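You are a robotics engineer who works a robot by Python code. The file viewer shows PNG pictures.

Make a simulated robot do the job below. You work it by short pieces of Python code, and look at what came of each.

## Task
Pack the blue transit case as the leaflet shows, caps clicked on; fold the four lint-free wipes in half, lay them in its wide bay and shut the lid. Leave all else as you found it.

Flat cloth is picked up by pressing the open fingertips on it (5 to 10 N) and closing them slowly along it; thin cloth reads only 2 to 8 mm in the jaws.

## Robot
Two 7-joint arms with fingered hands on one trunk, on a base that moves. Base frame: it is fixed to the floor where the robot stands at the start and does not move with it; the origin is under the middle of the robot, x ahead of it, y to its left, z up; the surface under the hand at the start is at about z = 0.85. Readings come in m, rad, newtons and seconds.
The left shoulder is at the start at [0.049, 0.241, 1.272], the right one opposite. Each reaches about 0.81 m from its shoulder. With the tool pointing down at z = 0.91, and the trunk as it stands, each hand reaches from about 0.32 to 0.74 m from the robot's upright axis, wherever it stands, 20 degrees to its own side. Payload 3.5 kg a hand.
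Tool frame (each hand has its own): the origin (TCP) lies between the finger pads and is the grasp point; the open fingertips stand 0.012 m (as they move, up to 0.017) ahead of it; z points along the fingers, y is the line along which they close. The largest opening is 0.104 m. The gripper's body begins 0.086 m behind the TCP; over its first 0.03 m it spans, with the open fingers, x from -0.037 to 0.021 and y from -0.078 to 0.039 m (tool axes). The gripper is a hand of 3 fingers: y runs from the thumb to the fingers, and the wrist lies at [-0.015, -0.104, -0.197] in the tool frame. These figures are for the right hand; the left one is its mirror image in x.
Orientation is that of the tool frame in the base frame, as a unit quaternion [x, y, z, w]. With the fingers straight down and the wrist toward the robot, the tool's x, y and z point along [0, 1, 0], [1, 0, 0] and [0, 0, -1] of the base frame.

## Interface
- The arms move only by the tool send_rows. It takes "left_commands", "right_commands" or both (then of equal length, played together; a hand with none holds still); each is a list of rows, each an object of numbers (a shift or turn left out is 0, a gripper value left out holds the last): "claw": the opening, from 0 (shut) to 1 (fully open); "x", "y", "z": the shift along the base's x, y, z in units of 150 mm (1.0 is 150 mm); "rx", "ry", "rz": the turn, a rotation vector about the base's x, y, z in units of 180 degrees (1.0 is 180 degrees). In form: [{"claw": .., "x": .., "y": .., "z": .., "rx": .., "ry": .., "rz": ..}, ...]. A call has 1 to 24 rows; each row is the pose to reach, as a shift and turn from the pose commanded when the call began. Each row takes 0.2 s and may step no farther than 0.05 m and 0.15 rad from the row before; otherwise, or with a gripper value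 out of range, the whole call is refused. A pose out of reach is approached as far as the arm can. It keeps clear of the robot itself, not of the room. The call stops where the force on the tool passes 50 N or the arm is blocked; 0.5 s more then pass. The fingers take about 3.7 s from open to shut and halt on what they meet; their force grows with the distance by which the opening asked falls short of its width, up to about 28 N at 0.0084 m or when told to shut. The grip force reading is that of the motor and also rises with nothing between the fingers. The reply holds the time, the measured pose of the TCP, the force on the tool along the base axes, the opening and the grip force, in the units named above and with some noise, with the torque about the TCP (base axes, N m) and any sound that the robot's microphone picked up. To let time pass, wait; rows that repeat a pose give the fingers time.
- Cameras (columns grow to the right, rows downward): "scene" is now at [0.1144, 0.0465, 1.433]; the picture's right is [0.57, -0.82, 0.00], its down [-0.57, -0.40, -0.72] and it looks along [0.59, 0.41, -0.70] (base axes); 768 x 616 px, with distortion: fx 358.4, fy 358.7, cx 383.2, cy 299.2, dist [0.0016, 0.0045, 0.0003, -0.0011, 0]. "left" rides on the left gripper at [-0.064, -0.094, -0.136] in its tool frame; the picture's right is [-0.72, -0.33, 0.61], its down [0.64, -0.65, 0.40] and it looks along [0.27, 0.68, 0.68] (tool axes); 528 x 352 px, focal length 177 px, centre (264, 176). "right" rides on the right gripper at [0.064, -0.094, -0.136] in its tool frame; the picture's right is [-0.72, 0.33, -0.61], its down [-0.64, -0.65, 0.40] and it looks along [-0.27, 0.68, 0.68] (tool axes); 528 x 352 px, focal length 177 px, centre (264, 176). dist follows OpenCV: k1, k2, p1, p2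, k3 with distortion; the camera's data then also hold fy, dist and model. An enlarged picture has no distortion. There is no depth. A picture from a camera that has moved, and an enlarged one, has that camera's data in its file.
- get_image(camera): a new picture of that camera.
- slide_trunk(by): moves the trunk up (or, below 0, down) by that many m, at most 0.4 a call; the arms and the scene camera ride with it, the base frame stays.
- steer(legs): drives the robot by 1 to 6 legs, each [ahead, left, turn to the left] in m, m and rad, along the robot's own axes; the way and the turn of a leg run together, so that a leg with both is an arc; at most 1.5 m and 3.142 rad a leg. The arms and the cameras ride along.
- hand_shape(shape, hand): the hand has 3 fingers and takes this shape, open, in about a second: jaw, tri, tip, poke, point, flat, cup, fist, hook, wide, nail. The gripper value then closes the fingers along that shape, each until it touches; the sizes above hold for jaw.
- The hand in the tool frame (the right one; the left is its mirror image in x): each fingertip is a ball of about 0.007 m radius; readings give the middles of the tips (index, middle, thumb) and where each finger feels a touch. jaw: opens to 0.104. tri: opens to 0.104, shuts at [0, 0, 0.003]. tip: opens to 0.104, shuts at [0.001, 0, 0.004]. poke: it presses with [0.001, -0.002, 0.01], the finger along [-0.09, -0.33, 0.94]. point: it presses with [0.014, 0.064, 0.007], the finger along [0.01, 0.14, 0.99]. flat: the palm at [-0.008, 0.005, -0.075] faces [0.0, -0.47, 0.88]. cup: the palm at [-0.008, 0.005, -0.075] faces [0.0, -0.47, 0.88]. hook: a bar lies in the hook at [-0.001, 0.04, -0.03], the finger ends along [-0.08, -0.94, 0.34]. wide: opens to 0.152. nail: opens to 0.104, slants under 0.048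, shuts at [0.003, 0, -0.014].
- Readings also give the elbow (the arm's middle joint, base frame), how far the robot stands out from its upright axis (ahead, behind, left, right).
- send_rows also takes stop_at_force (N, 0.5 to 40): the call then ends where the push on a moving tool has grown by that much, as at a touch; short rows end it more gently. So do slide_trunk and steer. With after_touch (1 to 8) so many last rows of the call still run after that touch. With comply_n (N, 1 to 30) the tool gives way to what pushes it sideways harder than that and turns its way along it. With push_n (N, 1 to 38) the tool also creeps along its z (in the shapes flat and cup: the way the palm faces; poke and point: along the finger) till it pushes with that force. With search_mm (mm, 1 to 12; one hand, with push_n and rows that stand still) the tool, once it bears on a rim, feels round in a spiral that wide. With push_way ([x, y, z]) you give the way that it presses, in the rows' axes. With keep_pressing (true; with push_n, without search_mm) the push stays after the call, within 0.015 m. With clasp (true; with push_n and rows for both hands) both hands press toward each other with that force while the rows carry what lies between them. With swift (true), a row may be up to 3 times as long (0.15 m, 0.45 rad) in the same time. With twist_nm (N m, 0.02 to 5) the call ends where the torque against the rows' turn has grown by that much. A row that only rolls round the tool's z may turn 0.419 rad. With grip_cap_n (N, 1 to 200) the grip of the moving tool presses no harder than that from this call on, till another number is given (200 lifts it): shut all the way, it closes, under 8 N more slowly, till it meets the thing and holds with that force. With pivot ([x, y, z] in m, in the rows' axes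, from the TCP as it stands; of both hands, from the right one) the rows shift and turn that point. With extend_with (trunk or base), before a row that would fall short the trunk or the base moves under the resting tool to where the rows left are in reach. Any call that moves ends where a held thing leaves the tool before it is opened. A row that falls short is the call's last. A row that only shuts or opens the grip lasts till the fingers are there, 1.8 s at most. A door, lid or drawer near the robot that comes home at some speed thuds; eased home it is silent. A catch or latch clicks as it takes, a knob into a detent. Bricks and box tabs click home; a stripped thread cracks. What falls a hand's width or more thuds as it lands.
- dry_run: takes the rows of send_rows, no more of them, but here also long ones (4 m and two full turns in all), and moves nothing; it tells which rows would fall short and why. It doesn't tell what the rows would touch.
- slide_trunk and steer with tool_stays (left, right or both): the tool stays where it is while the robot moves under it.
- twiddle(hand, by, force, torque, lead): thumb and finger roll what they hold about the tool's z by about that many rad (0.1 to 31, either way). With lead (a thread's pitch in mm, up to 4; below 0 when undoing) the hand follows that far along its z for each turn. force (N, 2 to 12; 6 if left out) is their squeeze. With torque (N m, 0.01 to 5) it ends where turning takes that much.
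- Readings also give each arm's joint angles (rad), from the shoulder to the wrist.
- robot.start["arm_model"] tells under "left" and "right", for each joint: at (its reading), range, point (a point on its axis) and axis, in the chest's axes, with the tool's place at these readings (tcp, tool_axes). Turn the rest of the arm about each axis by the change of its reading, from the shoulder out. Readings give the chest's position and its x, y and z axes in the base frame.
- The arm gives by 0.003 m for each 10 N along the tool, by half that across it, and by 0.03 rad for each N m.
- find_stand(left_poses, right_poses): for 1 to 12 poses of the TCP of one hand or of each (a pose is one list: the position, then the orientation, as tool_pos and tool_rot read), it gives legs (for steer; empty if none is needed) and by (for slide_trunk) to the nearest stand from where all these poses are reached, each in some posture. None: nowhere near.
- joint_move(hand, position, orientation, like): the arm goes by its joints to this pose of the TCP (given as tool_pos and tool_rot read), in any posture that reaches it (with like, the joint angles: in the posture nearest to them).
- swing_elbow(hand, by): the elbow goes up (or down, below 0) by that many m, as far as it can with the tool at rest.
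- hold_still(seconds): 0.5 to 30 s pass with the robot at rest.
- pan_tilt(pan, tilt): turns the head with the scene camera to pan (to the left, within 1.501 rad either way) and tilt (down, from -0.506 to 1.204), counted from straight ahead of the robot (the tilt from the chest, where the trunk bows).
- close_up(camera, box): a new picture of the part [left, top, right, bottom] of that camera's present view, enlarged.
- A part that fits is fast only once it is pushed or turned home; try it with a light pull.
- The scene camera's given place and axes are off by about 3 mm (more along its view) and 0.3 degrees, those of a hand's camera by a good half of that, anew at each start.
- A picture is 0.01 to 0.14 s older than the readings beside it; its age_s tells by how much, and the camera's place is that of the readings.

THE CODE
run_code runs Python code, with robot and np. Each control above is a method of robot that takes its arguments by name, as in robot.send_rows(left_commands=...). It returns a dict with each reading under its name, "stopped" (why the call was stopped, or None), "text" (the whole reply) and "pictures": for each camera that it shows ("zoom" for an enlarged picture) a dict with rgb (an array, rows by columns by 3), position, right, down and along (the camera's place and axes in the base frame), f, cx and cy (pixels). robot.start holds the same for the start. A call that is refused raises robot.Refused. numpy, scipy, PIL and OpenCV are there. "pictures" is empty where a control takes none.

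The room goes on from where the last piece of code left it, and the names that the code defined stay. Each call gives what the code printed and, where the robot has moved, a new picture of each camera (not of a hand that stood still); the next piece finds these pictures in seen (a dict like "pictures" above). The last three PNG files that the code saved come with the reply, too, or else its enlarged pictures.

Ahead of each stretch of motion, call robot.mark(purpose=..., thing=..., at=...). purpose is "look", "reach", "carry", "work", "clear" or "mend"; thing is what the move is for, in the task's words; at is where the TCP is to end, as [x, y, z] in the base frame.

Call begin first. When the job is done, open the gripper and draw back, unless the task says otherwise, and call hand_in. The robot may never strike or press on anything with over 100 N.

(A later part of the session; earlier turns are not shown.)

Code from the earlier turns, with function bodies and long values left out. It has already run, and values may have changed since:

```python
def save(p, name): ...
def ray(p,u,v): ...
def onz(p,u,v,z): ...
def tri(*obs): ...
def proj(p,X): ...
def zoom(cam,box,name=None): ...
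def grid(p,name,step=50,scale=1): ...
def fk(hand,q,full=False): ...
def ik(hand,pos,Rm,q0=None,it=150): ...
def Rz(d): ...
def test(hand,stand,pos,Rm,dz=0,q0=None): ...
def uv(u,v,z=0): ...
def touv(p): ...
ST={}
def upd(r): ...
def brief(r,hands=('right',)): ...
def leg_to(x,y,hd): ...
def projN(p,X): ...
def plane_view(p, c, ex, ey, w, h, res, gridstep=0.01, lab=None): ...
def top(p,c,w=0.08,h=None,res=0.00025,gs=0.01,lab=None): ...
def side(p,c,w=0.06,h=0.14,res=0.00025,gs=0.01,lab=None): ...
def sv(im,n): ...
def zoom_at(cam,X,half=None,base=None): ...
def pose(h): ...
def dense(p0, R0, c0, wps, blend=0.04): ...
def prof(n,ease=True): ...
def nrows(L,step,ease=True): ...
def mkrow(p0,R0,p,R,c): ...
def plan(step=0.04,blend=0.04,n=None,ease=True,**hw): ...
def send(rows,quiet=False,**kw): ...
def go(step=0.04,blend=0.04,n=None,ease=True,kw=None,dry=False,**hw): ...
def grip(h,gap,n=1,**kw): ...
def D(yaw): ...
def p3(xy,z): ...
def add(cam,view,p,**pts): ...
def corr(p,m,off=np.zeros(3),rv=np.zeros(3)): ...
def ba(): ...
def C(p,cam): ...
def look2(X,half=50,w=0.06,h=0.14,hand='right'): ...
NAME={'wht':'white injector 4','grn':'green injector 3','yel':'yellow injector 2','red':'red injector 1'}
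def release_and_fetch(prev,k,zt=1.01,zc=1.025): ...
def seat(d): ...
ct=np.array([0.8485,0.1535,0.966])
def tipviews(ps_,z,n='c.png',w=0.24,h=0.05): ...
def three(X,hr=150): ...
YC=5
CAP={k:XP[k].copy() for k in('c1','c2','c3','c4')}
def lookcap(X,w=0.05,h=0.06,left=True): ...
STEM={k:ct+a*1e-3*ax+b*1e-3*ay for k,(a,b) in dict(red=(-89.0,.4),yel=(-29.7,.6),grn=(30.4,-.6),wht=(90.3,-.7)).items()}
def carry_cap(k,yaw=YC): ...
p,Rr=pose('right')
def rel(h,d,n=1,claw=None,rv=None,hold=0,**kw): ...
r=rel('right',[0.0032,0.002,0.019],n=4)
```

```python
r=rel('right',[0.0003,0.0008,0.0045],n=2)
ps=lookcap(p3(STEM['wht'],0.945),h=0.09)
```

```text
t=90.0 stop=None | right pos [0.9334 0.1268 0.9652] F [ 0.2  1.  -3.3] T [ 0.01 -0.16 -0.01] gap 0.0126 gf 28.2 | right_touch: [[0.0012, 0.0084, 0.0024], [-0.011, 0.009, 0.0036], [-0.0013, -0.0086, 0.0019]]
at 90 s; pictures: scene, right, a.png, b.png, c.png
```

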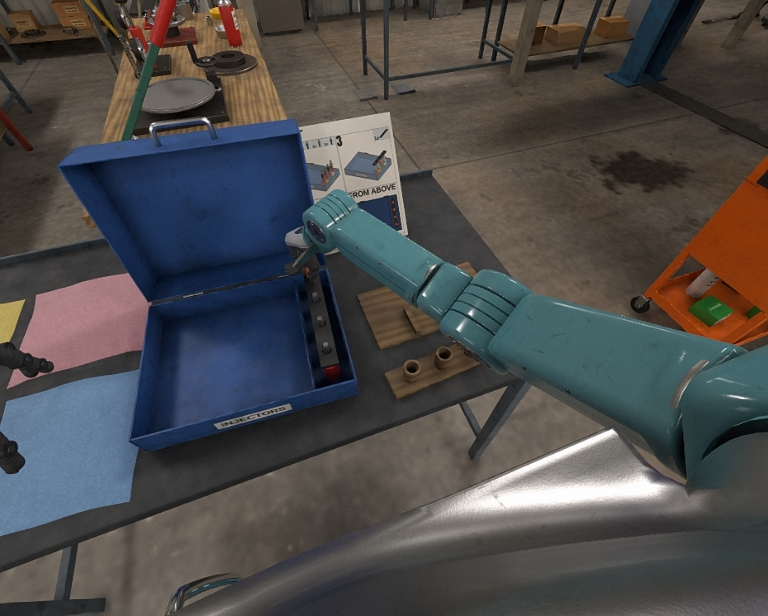

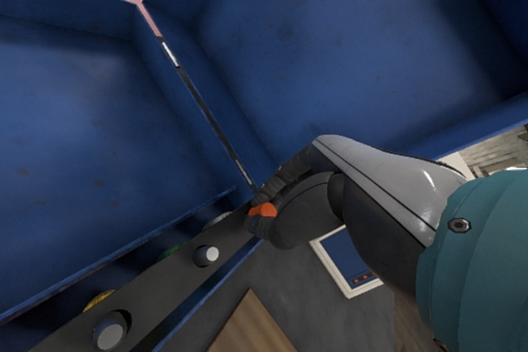

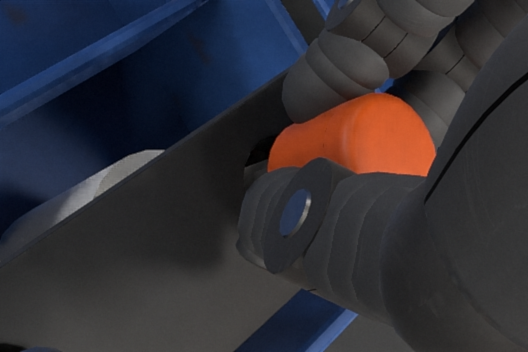

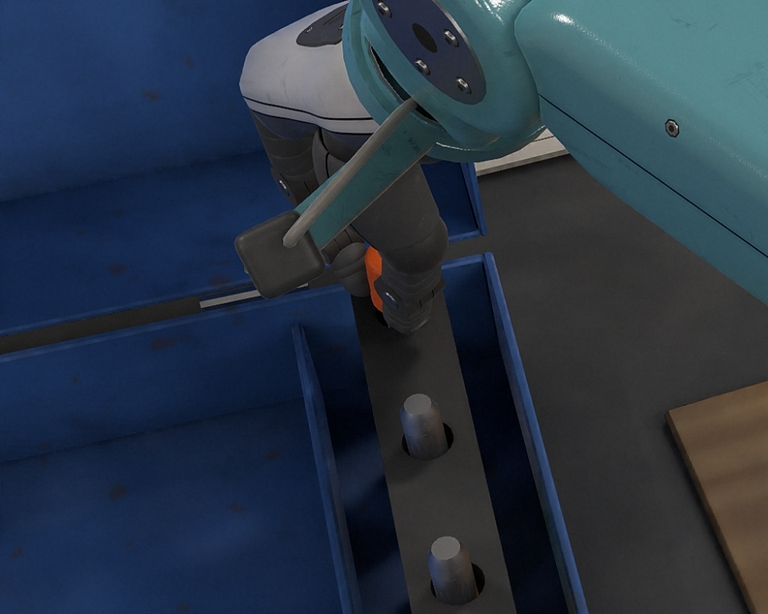

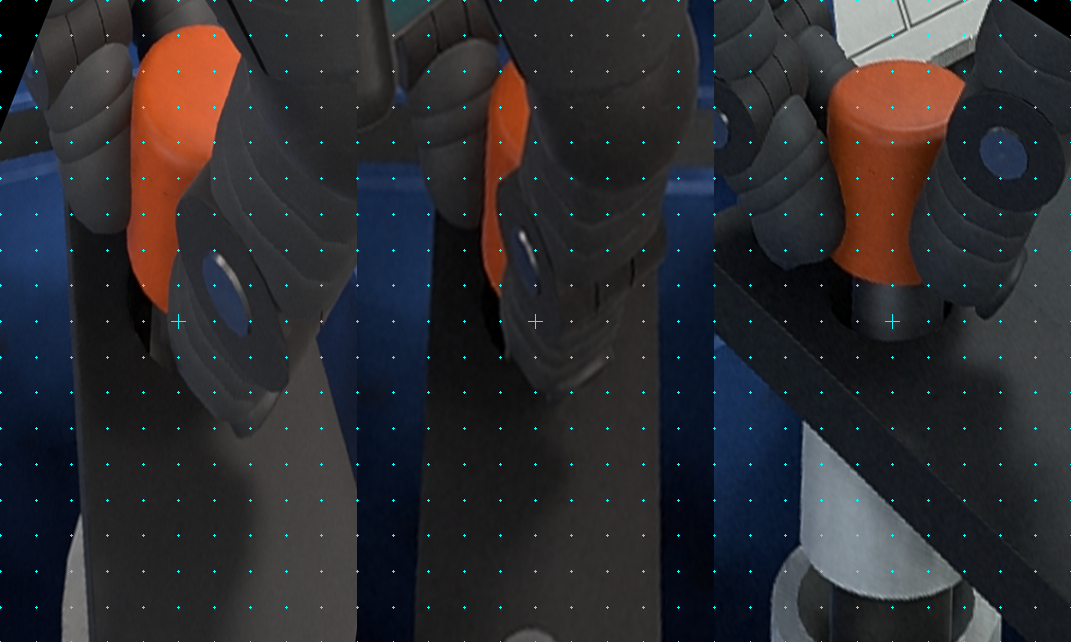

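```python
ZG=0.8725
def fetch_cap(prev,c,k,yaw=YC,dxy=(0,0),zg=ZG):
    p,Rr=pose('right')
    robot.mark(purpose='clear',thing='cap on '+NAME[prev],at=[p[0],p[1],1.0])
    grip('right',0.032)
    t=p3(CAP[c],zg)+D(yaw)@np.array([0.0018,0,0])+np.array([dxy[0],dxy[1],0])
    robot.mark(purpose='reach',thing='cap for '+NAME[k],at=t.tolist())
    go(right=[(p3(p,1.008),D(YC),0.035),(p3(p*0.25+t*0.75,1.0),D(yaw),0.035),(p3(t,0.93),D(yaw),0.035),(t,D(yaw),0.034)],step=0.033,blend=0.025)
    r=grip('right',0.005,grip_cap_n=16)
    assert 0.011<r['right_finger_gap']<0.02
    p,_=pose('right'); t=p3(STEM[k],0.987+zg-0.870)+D(YC)@np.array([0.0018,-0.0003,0])+np.array([0,0.0004,0])
    robot.mark(purpose='carry',thing='cap for '+NAME[k],at=p3(t,0.971).tolist())
    go(right=[(p3(p,0.93),D(yaw)),(p3(p*0.6+t*0.4,1.008),D(YC)),(p3(t,1.012),),(t,)],step=0.033,blend=0.025)
    return lookcap(p3(STEM[k],0.972))
r=rel('right',[0,0,-0.005],n=2)
ps=fetch_cap('wht','c2','grn')
```

```text
t=90.9 stop=None | right pos [0.9342 0.1268 0.9622] F [-0.1  0.4  1.6] T [-0.05 -0.09 -0.04] gap 0.0115 gf 20.3 | right_touch: [[0.0037, 0.0082, 0.004], [-0.0091, 0.0106, 0.003], [-0.0001, -0.008, 0.0031]]
t=92.2 stop=None | right pos [0.9338 0.1267 0.9611] F [-0.5  0.5  0.2] T [-0.07 -0.06 -0.05] gap 0.0331 gf 0.1
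t=95.6 stop=None | right pos [ 0.7334 -0.077   0.8723] F [-0.5  0.2  0.3] T [-0.05 -0.05 -0.02] gap 0.0353 gf 0.0
t=97.0 stop=None | right pos [ 0.7336 -0.0769  0.8727] F [-0.4  0.6  0.1] T [-0.08 -0.07 -0.04] gap 0.0151 gf 10.8 | right_touch: [[0.0043, 0.0097, 0.0036], [-0.0082, 0.0096, 0.0032], [0.0001, -0.0076, 0.002]]
t=99.9 stop=None | right pos [0.8766 0.1453 0.9898] F [-0.2  0.7  0.1] T [-0.11 -0.03 -0.04] gap 0.0155 gf 12.3 | right_touch: [[0.0054, 0.0098, 0.0029], [-0.0082, 0.0092, 0.0027], [0.0005, -0.0086, 0.0024]]
at 100 s; pictures: scene, right, a.png, b.png, c.png
```

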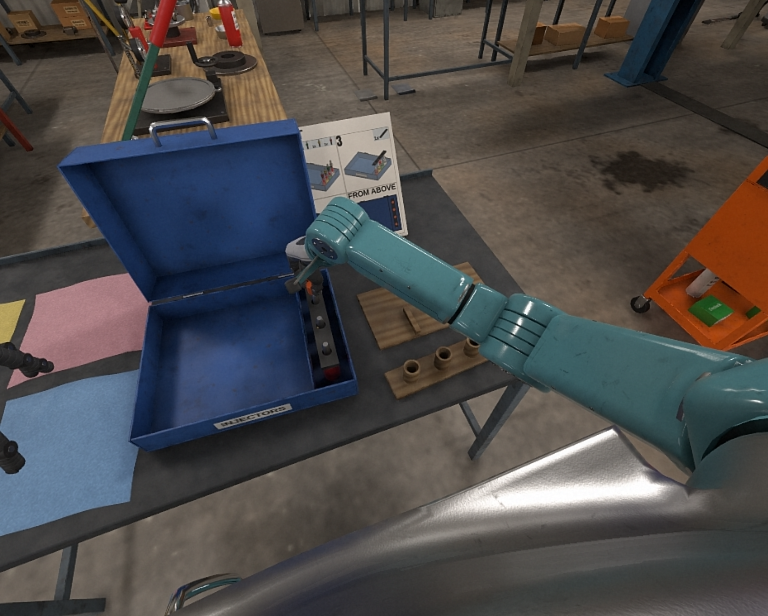

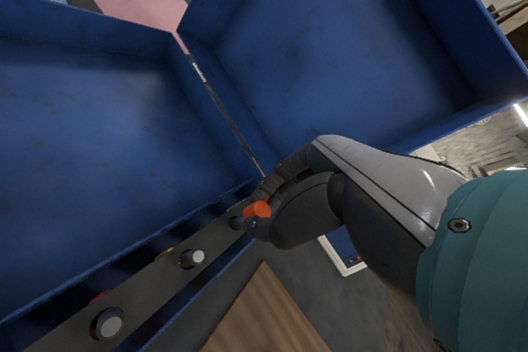

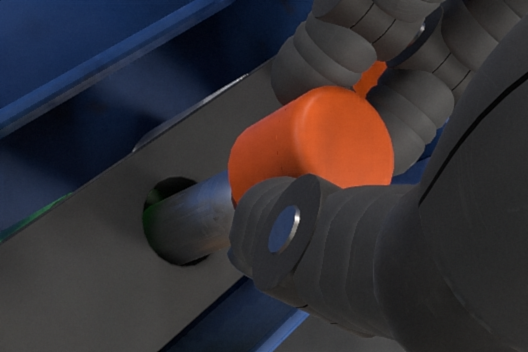

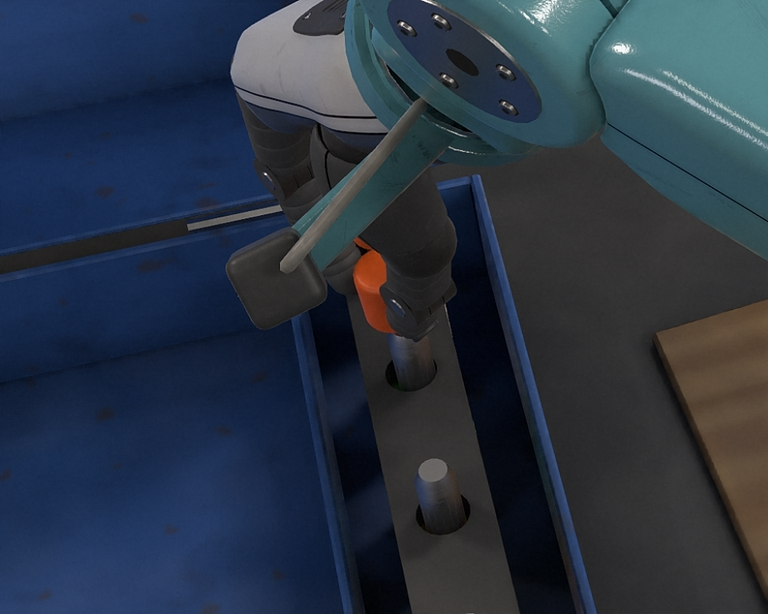

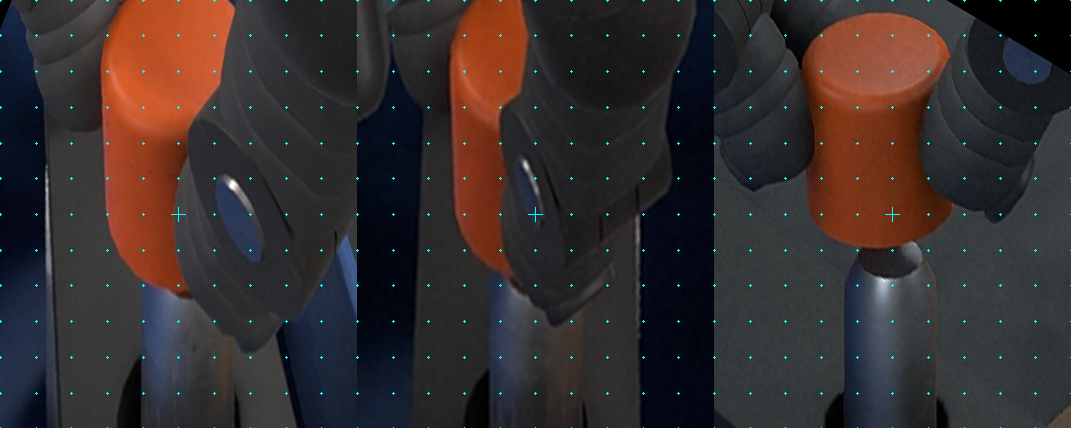

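```python
def solve_off(ps,X,offs):
    A=[];b=[]
    for p,o in zip(ps,offs):
        if o is None: continue
        d=np.array(X)-p['position']; d=d[:2]/np.linalg.norm(d[:2]); A.append([d[1],-d[0]]); b.append(o*0.00014)
    return -np.linalg.lstsq(np.array(A),np.array(b),rcond=None)[0]
def put_cap(k,d,zc=0.9715,comp=(-0.003,-0.0018),deep=0.021):
    robot.mark(purpose='work',thing='cap on '+NAME[k],at=p3(STEM[k],0.965).tolist())
    p,Rr=pose('right'); q=p+np.array([d[0],d[1],0])
    r=go(right=[(p3(q,p[2]-0.003),D(YC),0.0),(p3(q,zc),None,0.0)],step=0.004,blend=0.001,kw=dict(stop_at_force=7,grip_cap_n=200))
    if r['right_tool_pos'][2]>zc+0.003: print('caught early'); return r
    r=rel('right',[comp[0],comp[1],-deep],n=7,stop_at_force=29)
    return r
d=solve_off(ps,STEM['grn'],[-6,-6,-11]); print(d)
r=put_cap('grn',d)
ps=lookcap(p3(STEM['grn'],0.962))
```

```text
[-0.0016 -0.0003]
t=101.6 stop=None | right pos [0.8746 0.1449 0.9712] F [0.6 0.1 0.1] T [-0.02  0.06  0.01] gap 0.0133 gf 24.7 | right_touch: [[0.0055, 0.0091, 0.0026], [-0.0097, 0.0091, 0.0027], [-0.0003, -0.0079, 0.0019]]
t=103.4 stop=None | right pos [0.875  0.1457 0.9595] F [-0.1  0.9 14.2] T [-0.03 -0.12 -0.01] gap 0.0144 gf 28.4 | right_touch: [[-0.0002, 0.01, 0.0025], [-0.0086, 0.0086, 0.0018], [0.0028, -0.008, 0.0014]]
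at 103 s; pictures: scene, right, a.png, b.png, c.png
```

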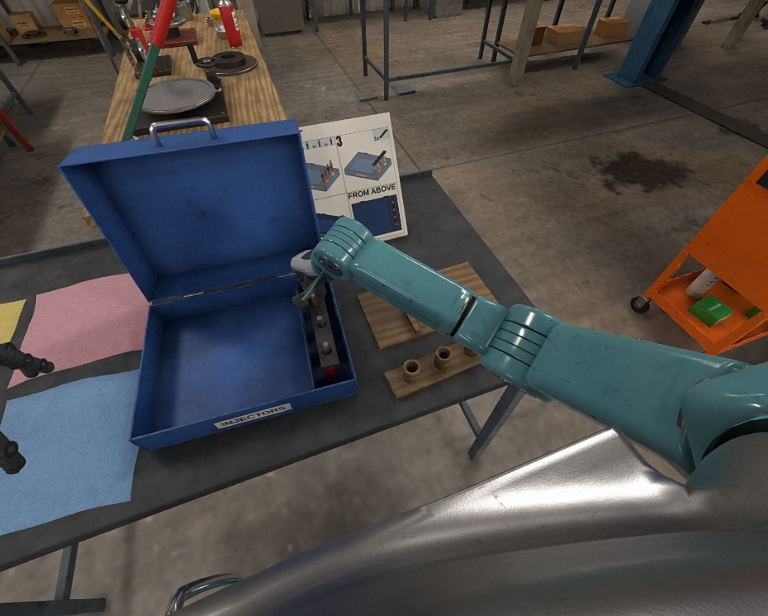

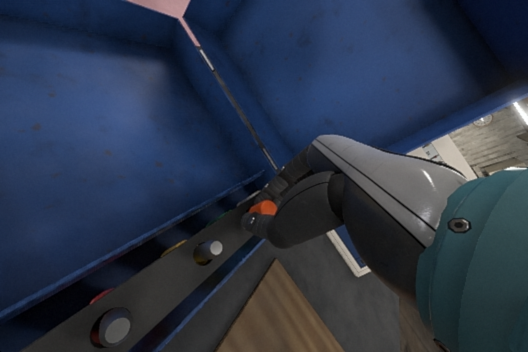

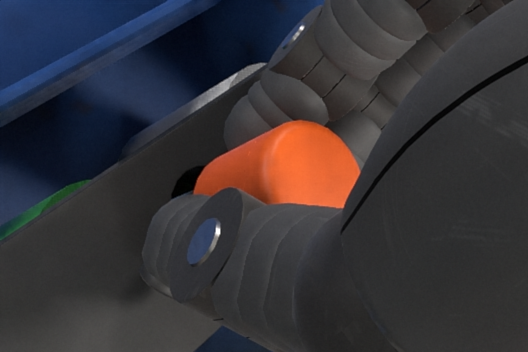

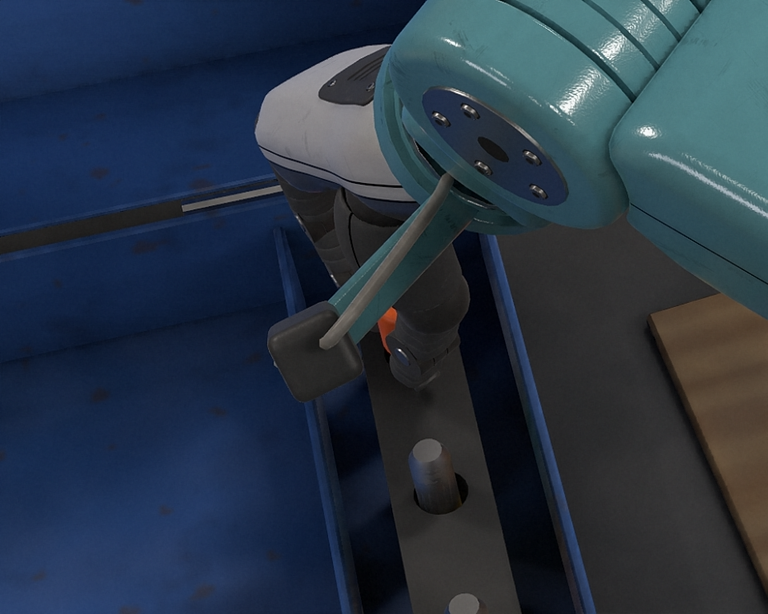

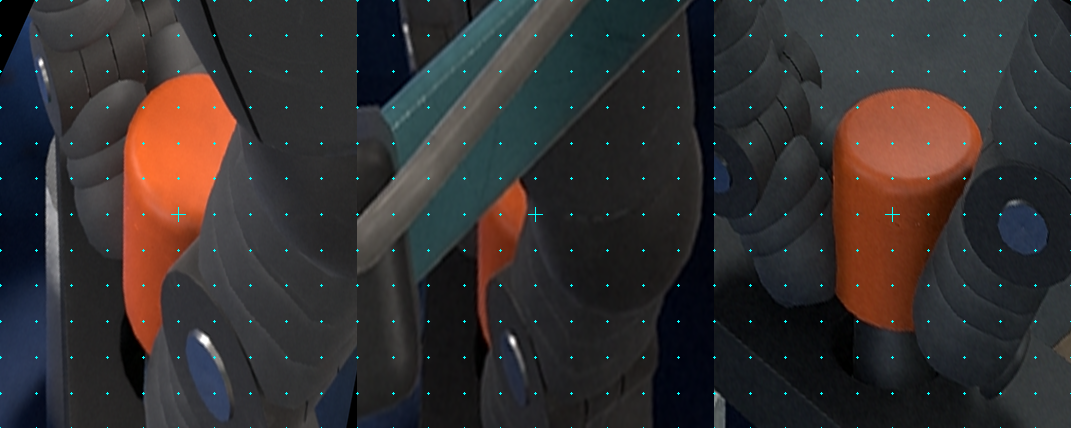

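```python
r=rel('right',[0.0025,0.0015,0.0105],n=2)
ps=fetch_cap('grn','c3','yel',yaw=1,dxy=(0,0.0005),zg=0.8715)
```

```text
t=104.3 stop=None | right pos [0.8744 0.1453 0.9613] F [-0.5  0.3  0.3] T [ 0.04 -0.15  0.  ] gap 0.0140 gf 19.9 | right_touch: [[0.0, 0.01, 0.0028], [-0.0091, 0.0076, 0.0033], [0.0035, -0.0086, 0.0014]]
t=105.5 stop=None | right pos [0.8743 0.1449 0.9606] F [-0.2  0.6 -0.6] T [-0.08 -0.06 -0.04] gap 0.0331 gf 0.1
t=108.9 stop=None | right pos [ 0.7366 -0.1163  0.8716] F [-0.3  0.2  0.8] T [-0.06  0.02 -0.02] gap 0.0320 gf 0.0
t=110.2 stop=None | right pos [ 0.7366 -0.1161  0.8719] F [-0.2  0.1  0.7] T [-0.04  0.02 -0.01] gap 0.0119 gf 11.2 | right_touch: [[0.0031, 0.0073, 0.0039], [-0.0089, 0.0088, 0.0045], [-0.0022, -0.0104, 0.0032]]
t=113.3 stop=None | right pos [0.8202 0.1661 0.9878] F [-1.1  0.8  0.4] T [-0.13 -0.12 -0.07] gap 0.0115 gf 11.2 | right_touch: [[0.0032, 0.0071, 0.0035], [-0.0091, 0.0092, 0.0042], [-0.0016, -0.0092, 0.0029]]
at 113 s; pictures: scene, right, a.png, b.png, c.png
```

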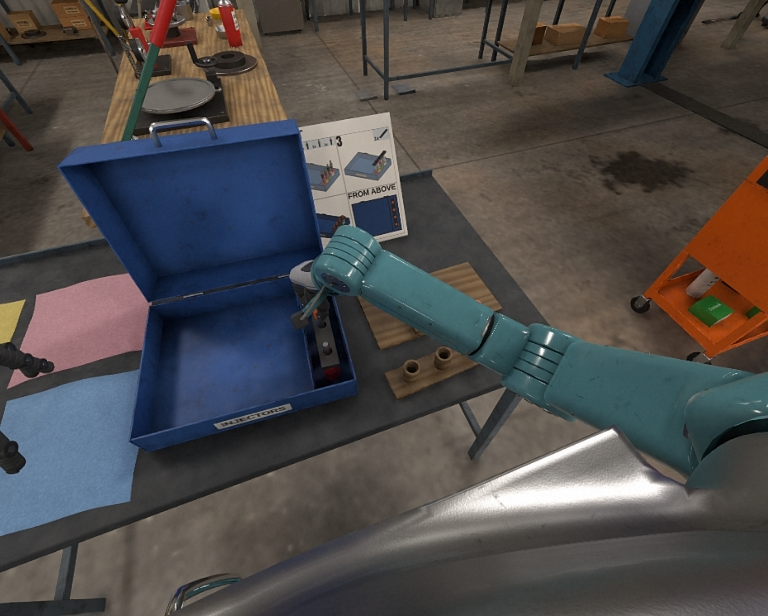

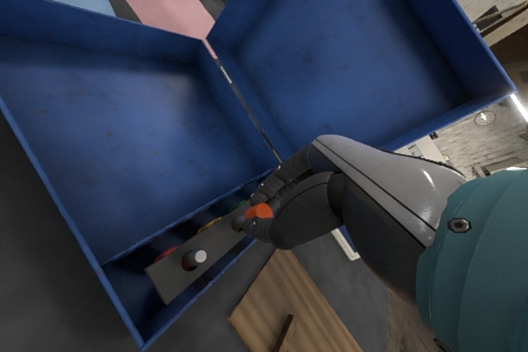

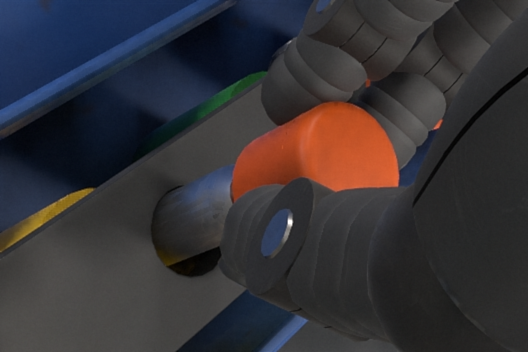

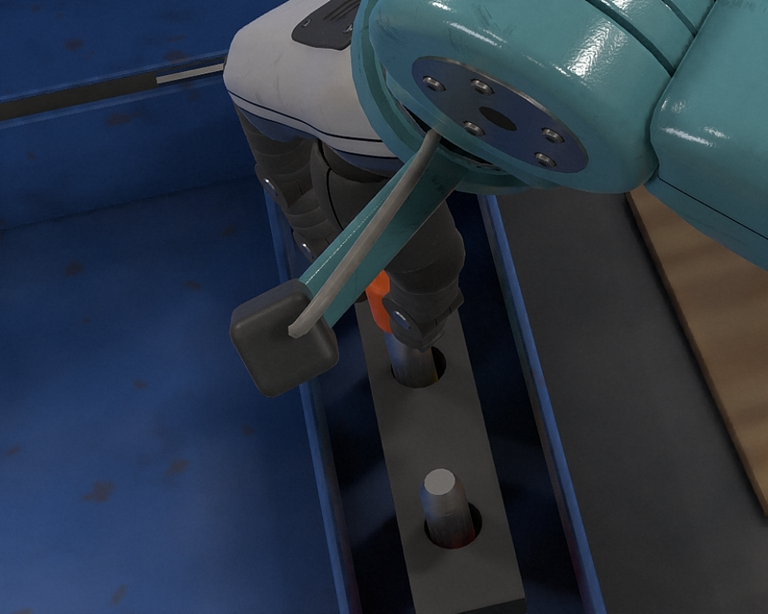

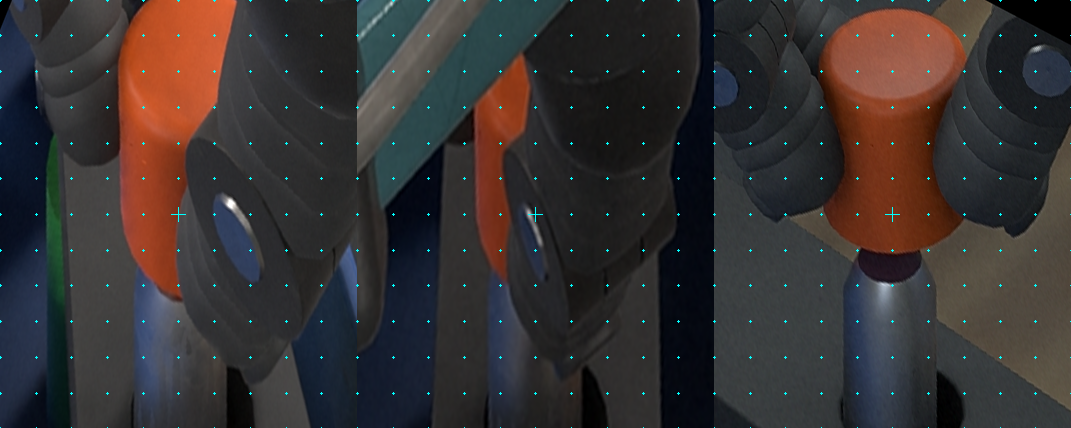

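```python
def set_cap(k,d):
    p,Rr=pose('right'); q=p+np.array([d[0],d[1],0])
    return go(right=[(p3(q,p[2]-0.002),D(YC)),(p3(q,0.962),)],step=0.004,blend=0.001,kw=dict(stop_at_force=6))
d=solve_off(ps,STEM['yel'],[16,16,6]); print(d)
r=set_cap('yel',d)
assert r['right_tool_pos'][2]<0.973
ps=fetch_cap('yel','c4','red',yaw=5,zg=0.871)
```

```text
[-0.0001  0.0025]
t=115.8 stop=stopped in row 9 (right hand): the force on the tool changed by as much as was asked; the commanded pose now lies on the row's line, as far along as the tool got | right pos [0.8207 0.1688 0.9676] F [-0.4  0.5  1. ] T [-0.09 -0.12 -0.05] gap 0.0119 gf 16.1 | right_touch: [[0.0033, 0.0063, 0.0036], [-0.0088, 0.0093, 0.0041], [-0.0017, -0.0093, 0.0023]]
t=117.2 stop=None | right pos [0.82   0.1679 0.9664] F [-1.   0.2 -0.7] T [-0.02 -0.19 -0.03] gap 0.0302 gf 0.1
t=120.8 stop=None | right pos [ 0.7192 -0.1633  0.8708] F [-0.2  0.7  0.1] T [-0.09 -0.04 -0.04] gap 0.0328 gf 0.1
t=122.2 stop=None | right pos [ 0.7194 -0.1635  0.8713] F [-0.1  0.6  0.1] T [-0.08 -0.02 -0.03] gap 0.0130 gf 16.1 | right_touch: [[0.0055, 0.009, 0.0049], [-0.0083, 0.0086, 0.0043], [-0.0013, -0.0096, 0.0023]]
t=125.9 stop=None | right pos [0.7636 0.1845 0.9881] F [0.  0.1 0.7] T [-0.04  0.05  0.  ] gap 0.0122 gf 16.2 | right_touch: [[0.0057, 0.0083, 0.0042], [-0.0077, 0.0077, 0.0033], [0.0, -0.0096, 0.0021]]
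at 126 s; pictures: scene, right, a.png, b.png, c.png
```

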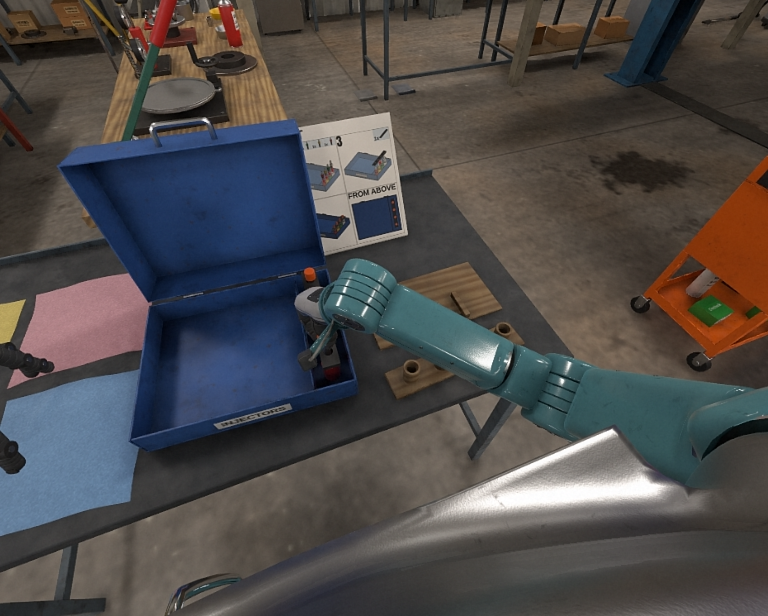

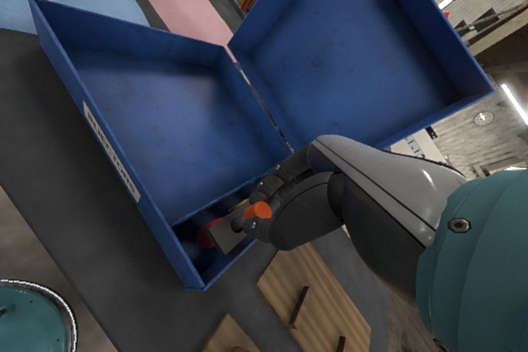

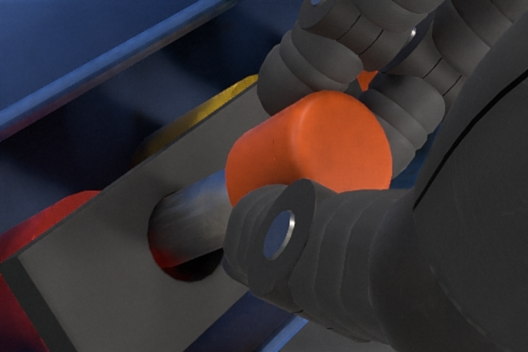

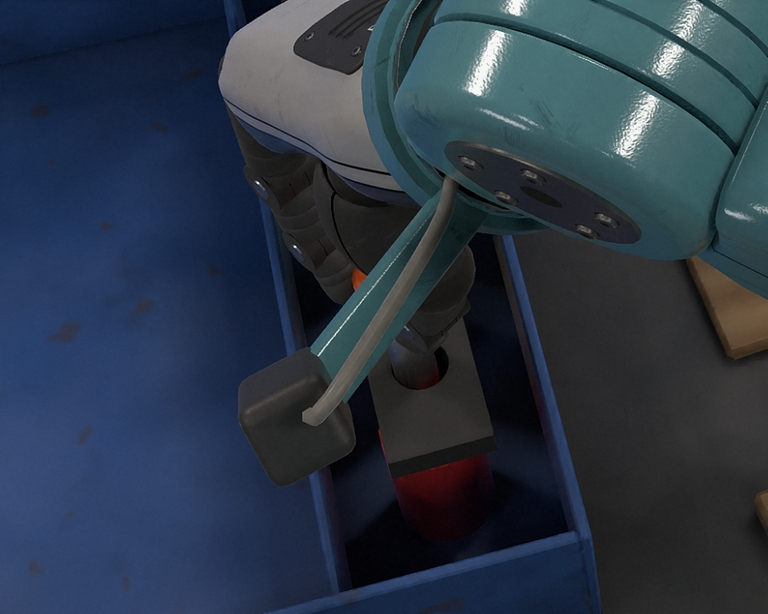

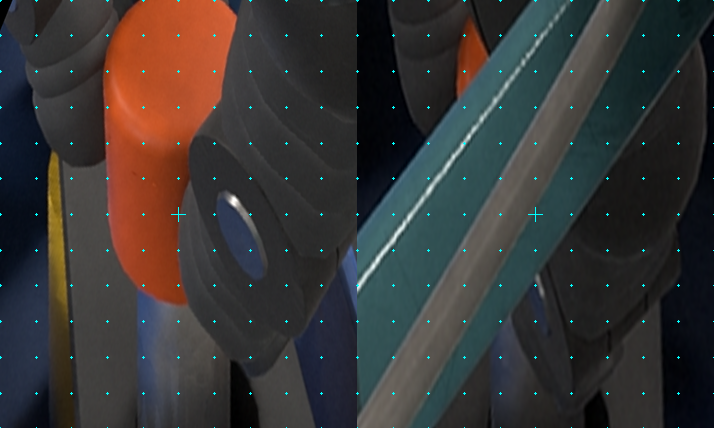

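```python
r=set_cap('red',[0.0009,-0.0004])
assert r['right_tool_pos'][2]<0.973
p,_=pose('right')
robot.mark(purpose='clear',thing='cap on red injector 1',at=[p[0],p[1],1.02])
grip('right',0.032)
r=go(right=[(p3(p,1.02),D(YC),0.04)],step=0.025)
robot.mark(purpose='reach',thing='cap on red injector 1',at=p3(STEM['red'],0.985).tolist())
r=upd(robot.hand_shape(shape='poke',hand='right')); print([l for l in r['text'].split('\n') if l.startswith('right')])
zs=zoom_at('scene',ct); zl=zoom('left',[395,0,528,90],'b.png'); pr=robot.get_image(camera='right')['pictures']['right']; zr=zoom_at('right',p3(STEM['yel'],.975),half=70,base=pr); save(zr,'c.png')
tipviews([(zr,'right'),(zl,'left')],0.9728,'a.png')
```

```text
t=128.1 stop=stopped in row 8 (right hand): the force on the tool changed by as much as was asked; the commanded pose now lies on the row's line, as far along as the tool got | right pos [0.7651 0.184  0.9671] F [-0.6  0.9  2.8] T [-0.12 -0.03 -0.05] gap 0.0122 gf 15.5 | right_touch: [[0.0053, 0.0079, 0.004], [-0.0075, 0.0078, 0.0032], [0.0006, -0.0099, 0.0028]]
t=129.7 stop=None | right pos [0.7649 0.1839 0.9662] F [-0.3  0.4  0.6] T [-0.07  0.   -0.03] gap 0.0328 gf 0.1
t=130.6 stop=None | right pos [0.7642 0.1837 1.0202] F [-0.1  0.  -0.2] T [ 0.   -0.04  0.  ] gap 0.0410 gf 0.0
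['right_tool_pos: [0.7641, 0.1839, 1.0198]', 'right_tool_rot: [0.676, 0.737, -0.002, -0.002]', 'right_ft_force: [-0.3, -0.2, -0.2]', 'right_wrist_torque: [0.03, -0.07, 0.02]', 'right_finger_gap: 0.0', 'right_gripper_force: 0.1', 'right_shape: poke', 'right_fingertips: [[0.0018, 0.0045, 0.0041], [-0.0088, -0.0045, -0.042], [0.0112, -0.0005, -0.0376]]', 'right_joint angles: [0.536, 0.222, -0.775, 1.93, 0.216, -1.545, 0.532]', 'right_elbow: [0.46, 0.006, 1.1009]']
at 132 s; pictures: scene, right, b.png, c.png, a.png
```

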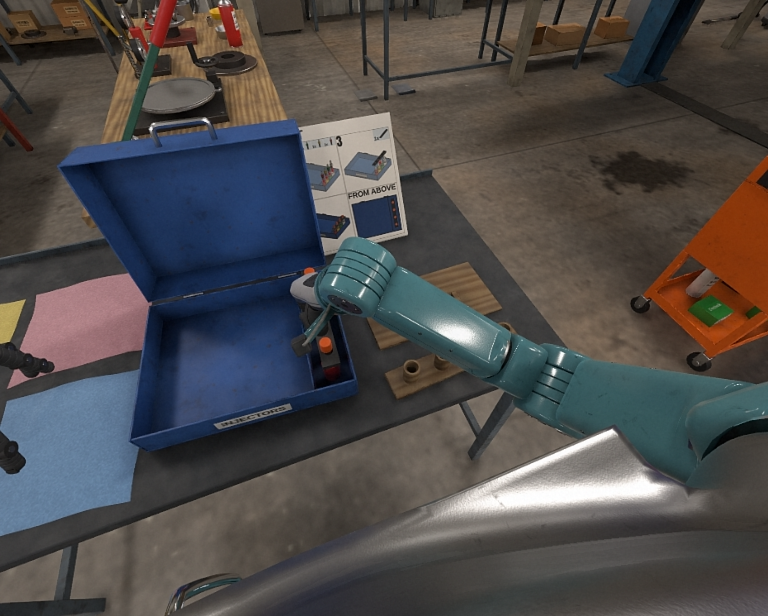

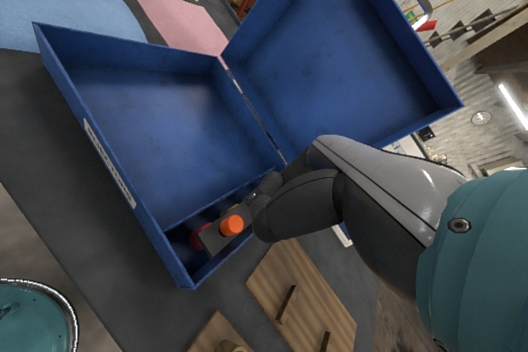

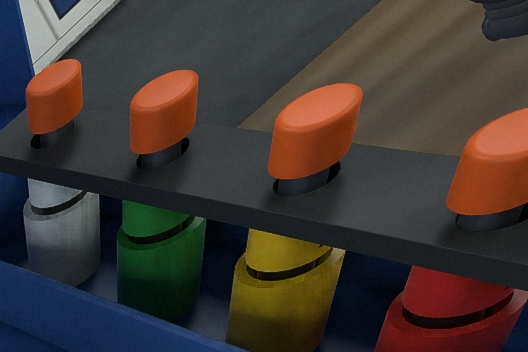

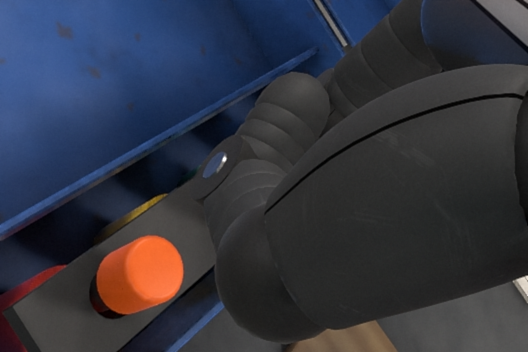

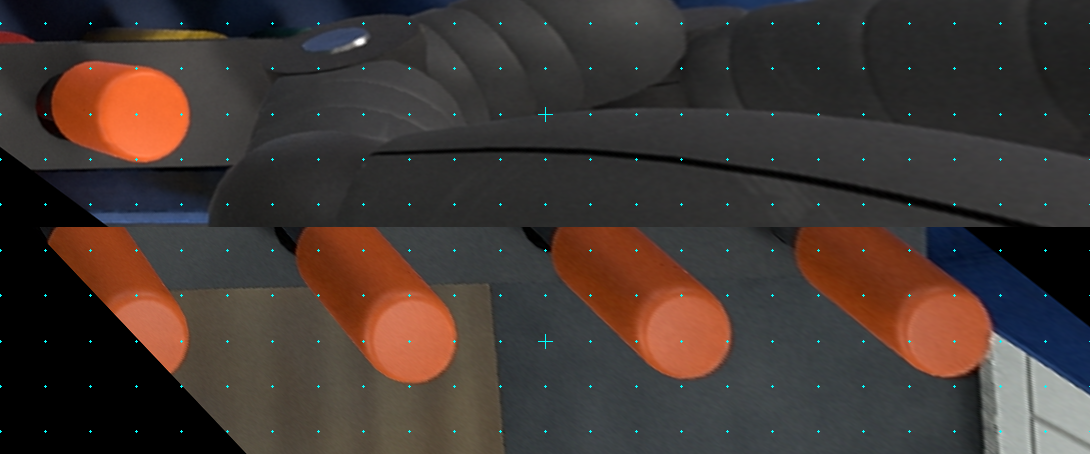

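```python
OFFP=-D(YC)@np.array([0.0015,0.0025,0])
def poke_cap(k,first=False,F=28):
    t=p3(STEM[k],0.988)+OFFP
    robot.mark(purpose='work',thing='cap on '+NAME[k],at=p3(t,0.983).tolist())
    p,_=pose('right')
    w=[(t,D(YC))] if first else [(p3(p,1.0),D(YC)),(p3(t,1.0),),(t,)]
    rows=plan(step=0.02,blend=0.012,right=w)
    for x in rows['right']: x.pop('claw')
    send(rows)
    return rel('right',[-0.002,-0.001,-0.025],n=11,stop_at_force=F)
r=poke_cap('red',True); print(ST['right_fingertips'])
ps=lookcap(p3(STEM['red'],0.972))
```

```text
t=133.2 stop=None | right pos [0.7625 0.1802 0.9882] F [0.2 0.7 0.8] T [-0.11  0.06 -0.05] gap 0.0000 gf 0.1
t=136.2 stop=stopped in row 11 (right hand): the force on the tool changed by as much as was asked; the commanded pose now lies on the row's line, as far along as the tool got | right pos [0.7649 0.1821 0.9828] F [-0.6  0.6  6.2] T [-0.02 -0.05 -0.03] gap 0.0000 gf 0.0 | right_touch: [[0.0031, 0.0101, 0.0121], None, None]
   >> ["stopped in row 11 (right hand): the force on the tool changed by as much as was asked; the commanded pose now lies on the row's line, as far along as the tool got"]
[[0.0015, 0.0066, 0.0048], [-0.0092, -0.0043, -0.0468], [0.0056, -0.003, -0.0414]]
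at 137 s; pictures: scene, right, a.png, b.png, c.png
```

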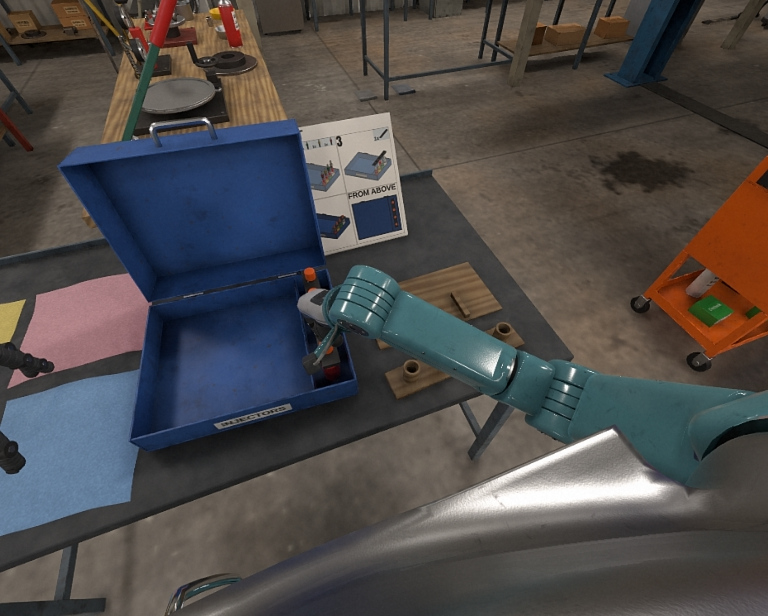

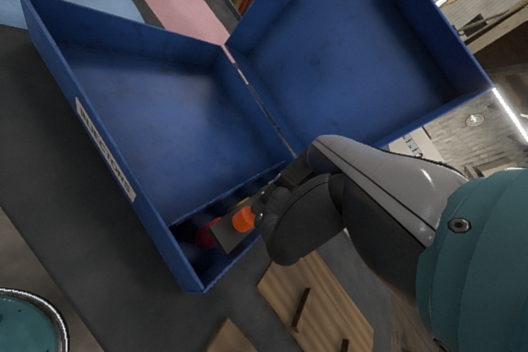

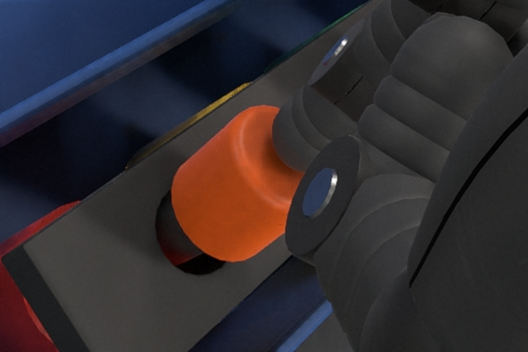

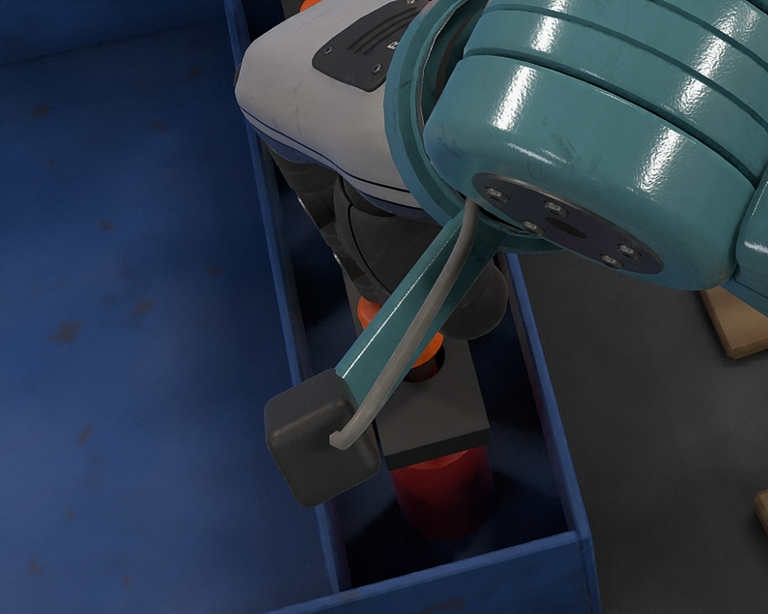

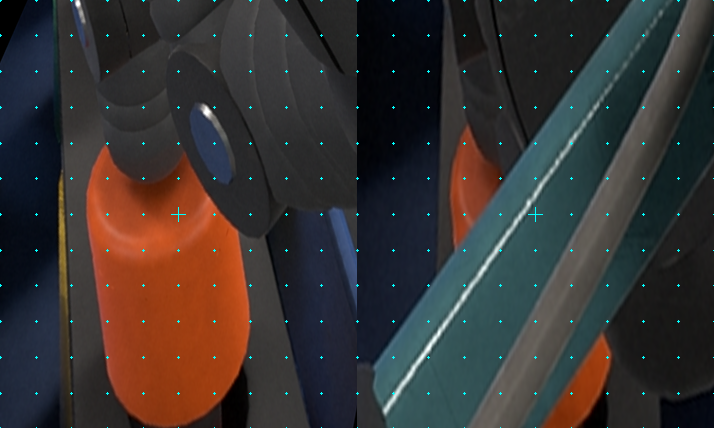

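```python
robot.mark(purpose='mend',thing='cap on red injector 1',at=p3(STEM['red'],0.988).tolist())
OFFP=-D(YC)@np.array([0.0017,0.0062,0])
p,_=pose('right'); t=p3(STEM['red'],0.9885)+OFFP
rows=plan(step=0.006,blend=0.003,right=[(p3(p*0.6+t*0.4,0.989),D(YC)),(t,)])
for x in rows['right']: x.pop('claw')
r=send(rows); print(t,ST['right_fingertips'])
ps=lookcap(p3(STEM['red'],0.972))
zl=zoom('left',[450,0,528,52],'b.png')
```

```text
t=138.2 stop=None | right pos [0.7576 0.1788 0.9849] F [0.1 0.9 0.4] T [-0.13  0.03 -0.06] gap 0.0000 gf 0.1 | heard: snap
[0.7581 0.1797 0.9885] [[0.0027, -0.0032, 0.0015], [-0.0092, -0.0043, -0.0468], [0.0056, -0.003, -0.0414]]
at 138 s; pictures: scene, right, a.png, c.png, b.png
```

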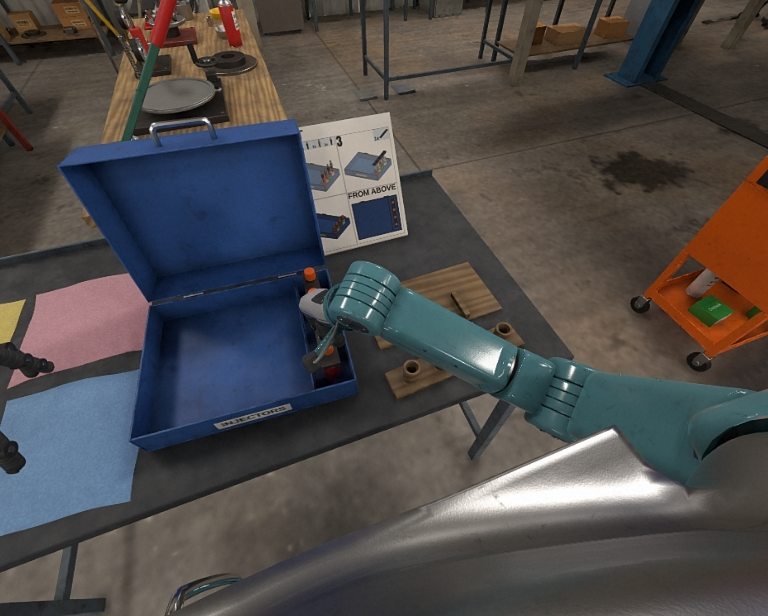

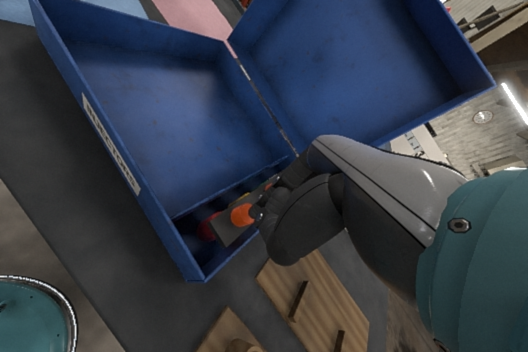

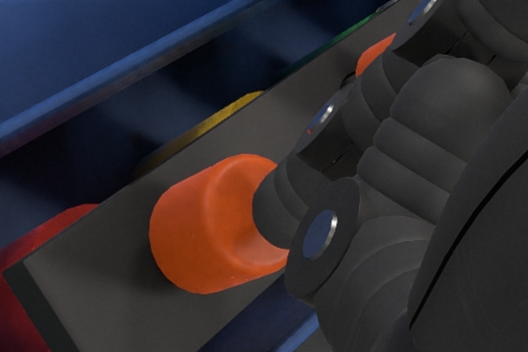

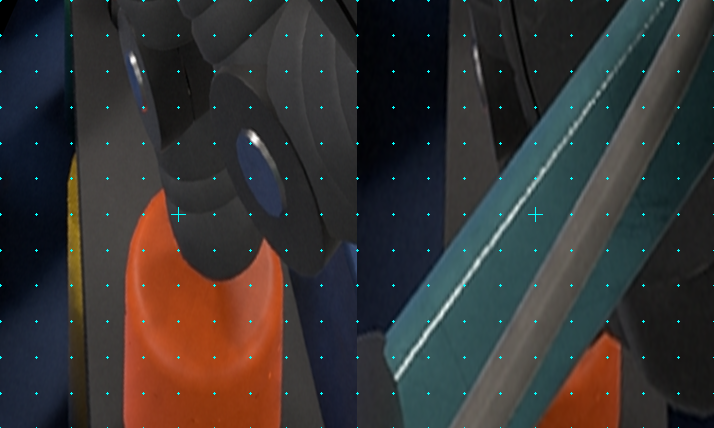

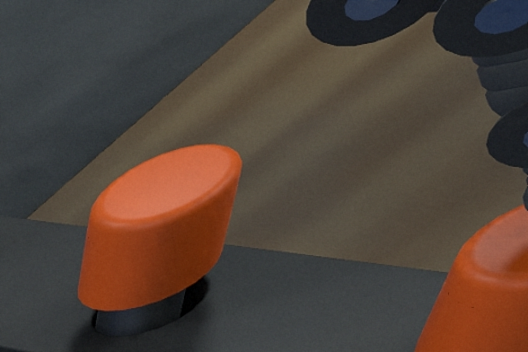

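```python
pr=robot.get_image(camera='right')['pictures']['right']
zr=zoom_at('right',p3(STEM['red'],.96),half=60,base=pr); save(zr,'a.png')
zl=zoom('left',[420,10,528,82],'b.png')
X=p3(STEM['red'],.95)
sv(np.hstack([side(C(zr,'right'),X,0.06,0.1,res=0.00016,gs=0.005),side(C(zl,'left'),X,0.06,0.1,res=0.00016,gs=0.005),side(C(zl,'left'),p3(STEM['yel'],.95),0.06,0.1,res=0.00016,gs=0.005)]),'c.png')
print(pr['position'], ST['right_tool_rot'])
```

```text
[0.6591 0.2337 1.1205] [0.676, 0.737, -0.004, -0.001]
at 138 s; pictures: a.png, b.png, c.png
```

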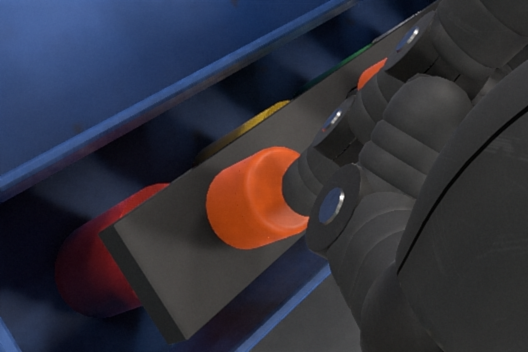

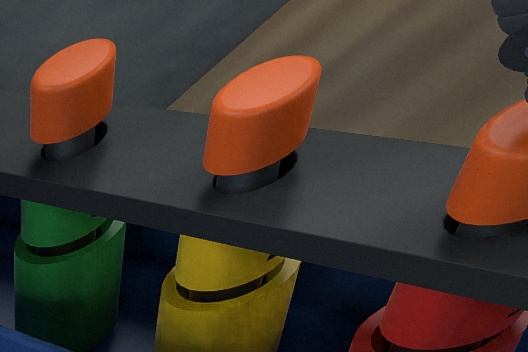

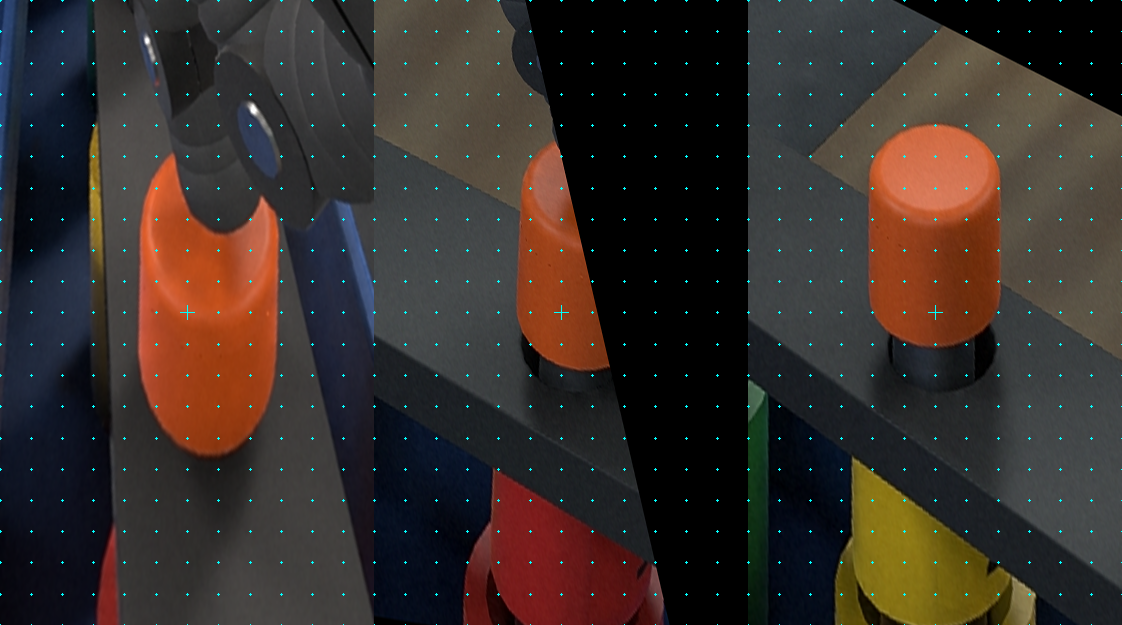

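```python
def capheights(name='a.png'):
    zl1=zoom('left',[385,15,473,74]); zl2=zoom('left',[440,20,528,79])
    sv(np.hstack([side(C(z,'left'),p3(STEM[k],.955),0.036,0.07,res=0.00013,gs=0.005,lab=k) for z,k in ((zl1,'wht'),(zl1,'grn'),(zl2,'yel'),(zl2,'red'))]),name)
capheights()
zoom('scene',[325,205,365,240],'b.png')
```

```text
at 138 s; pictures: a.png, b.png
```

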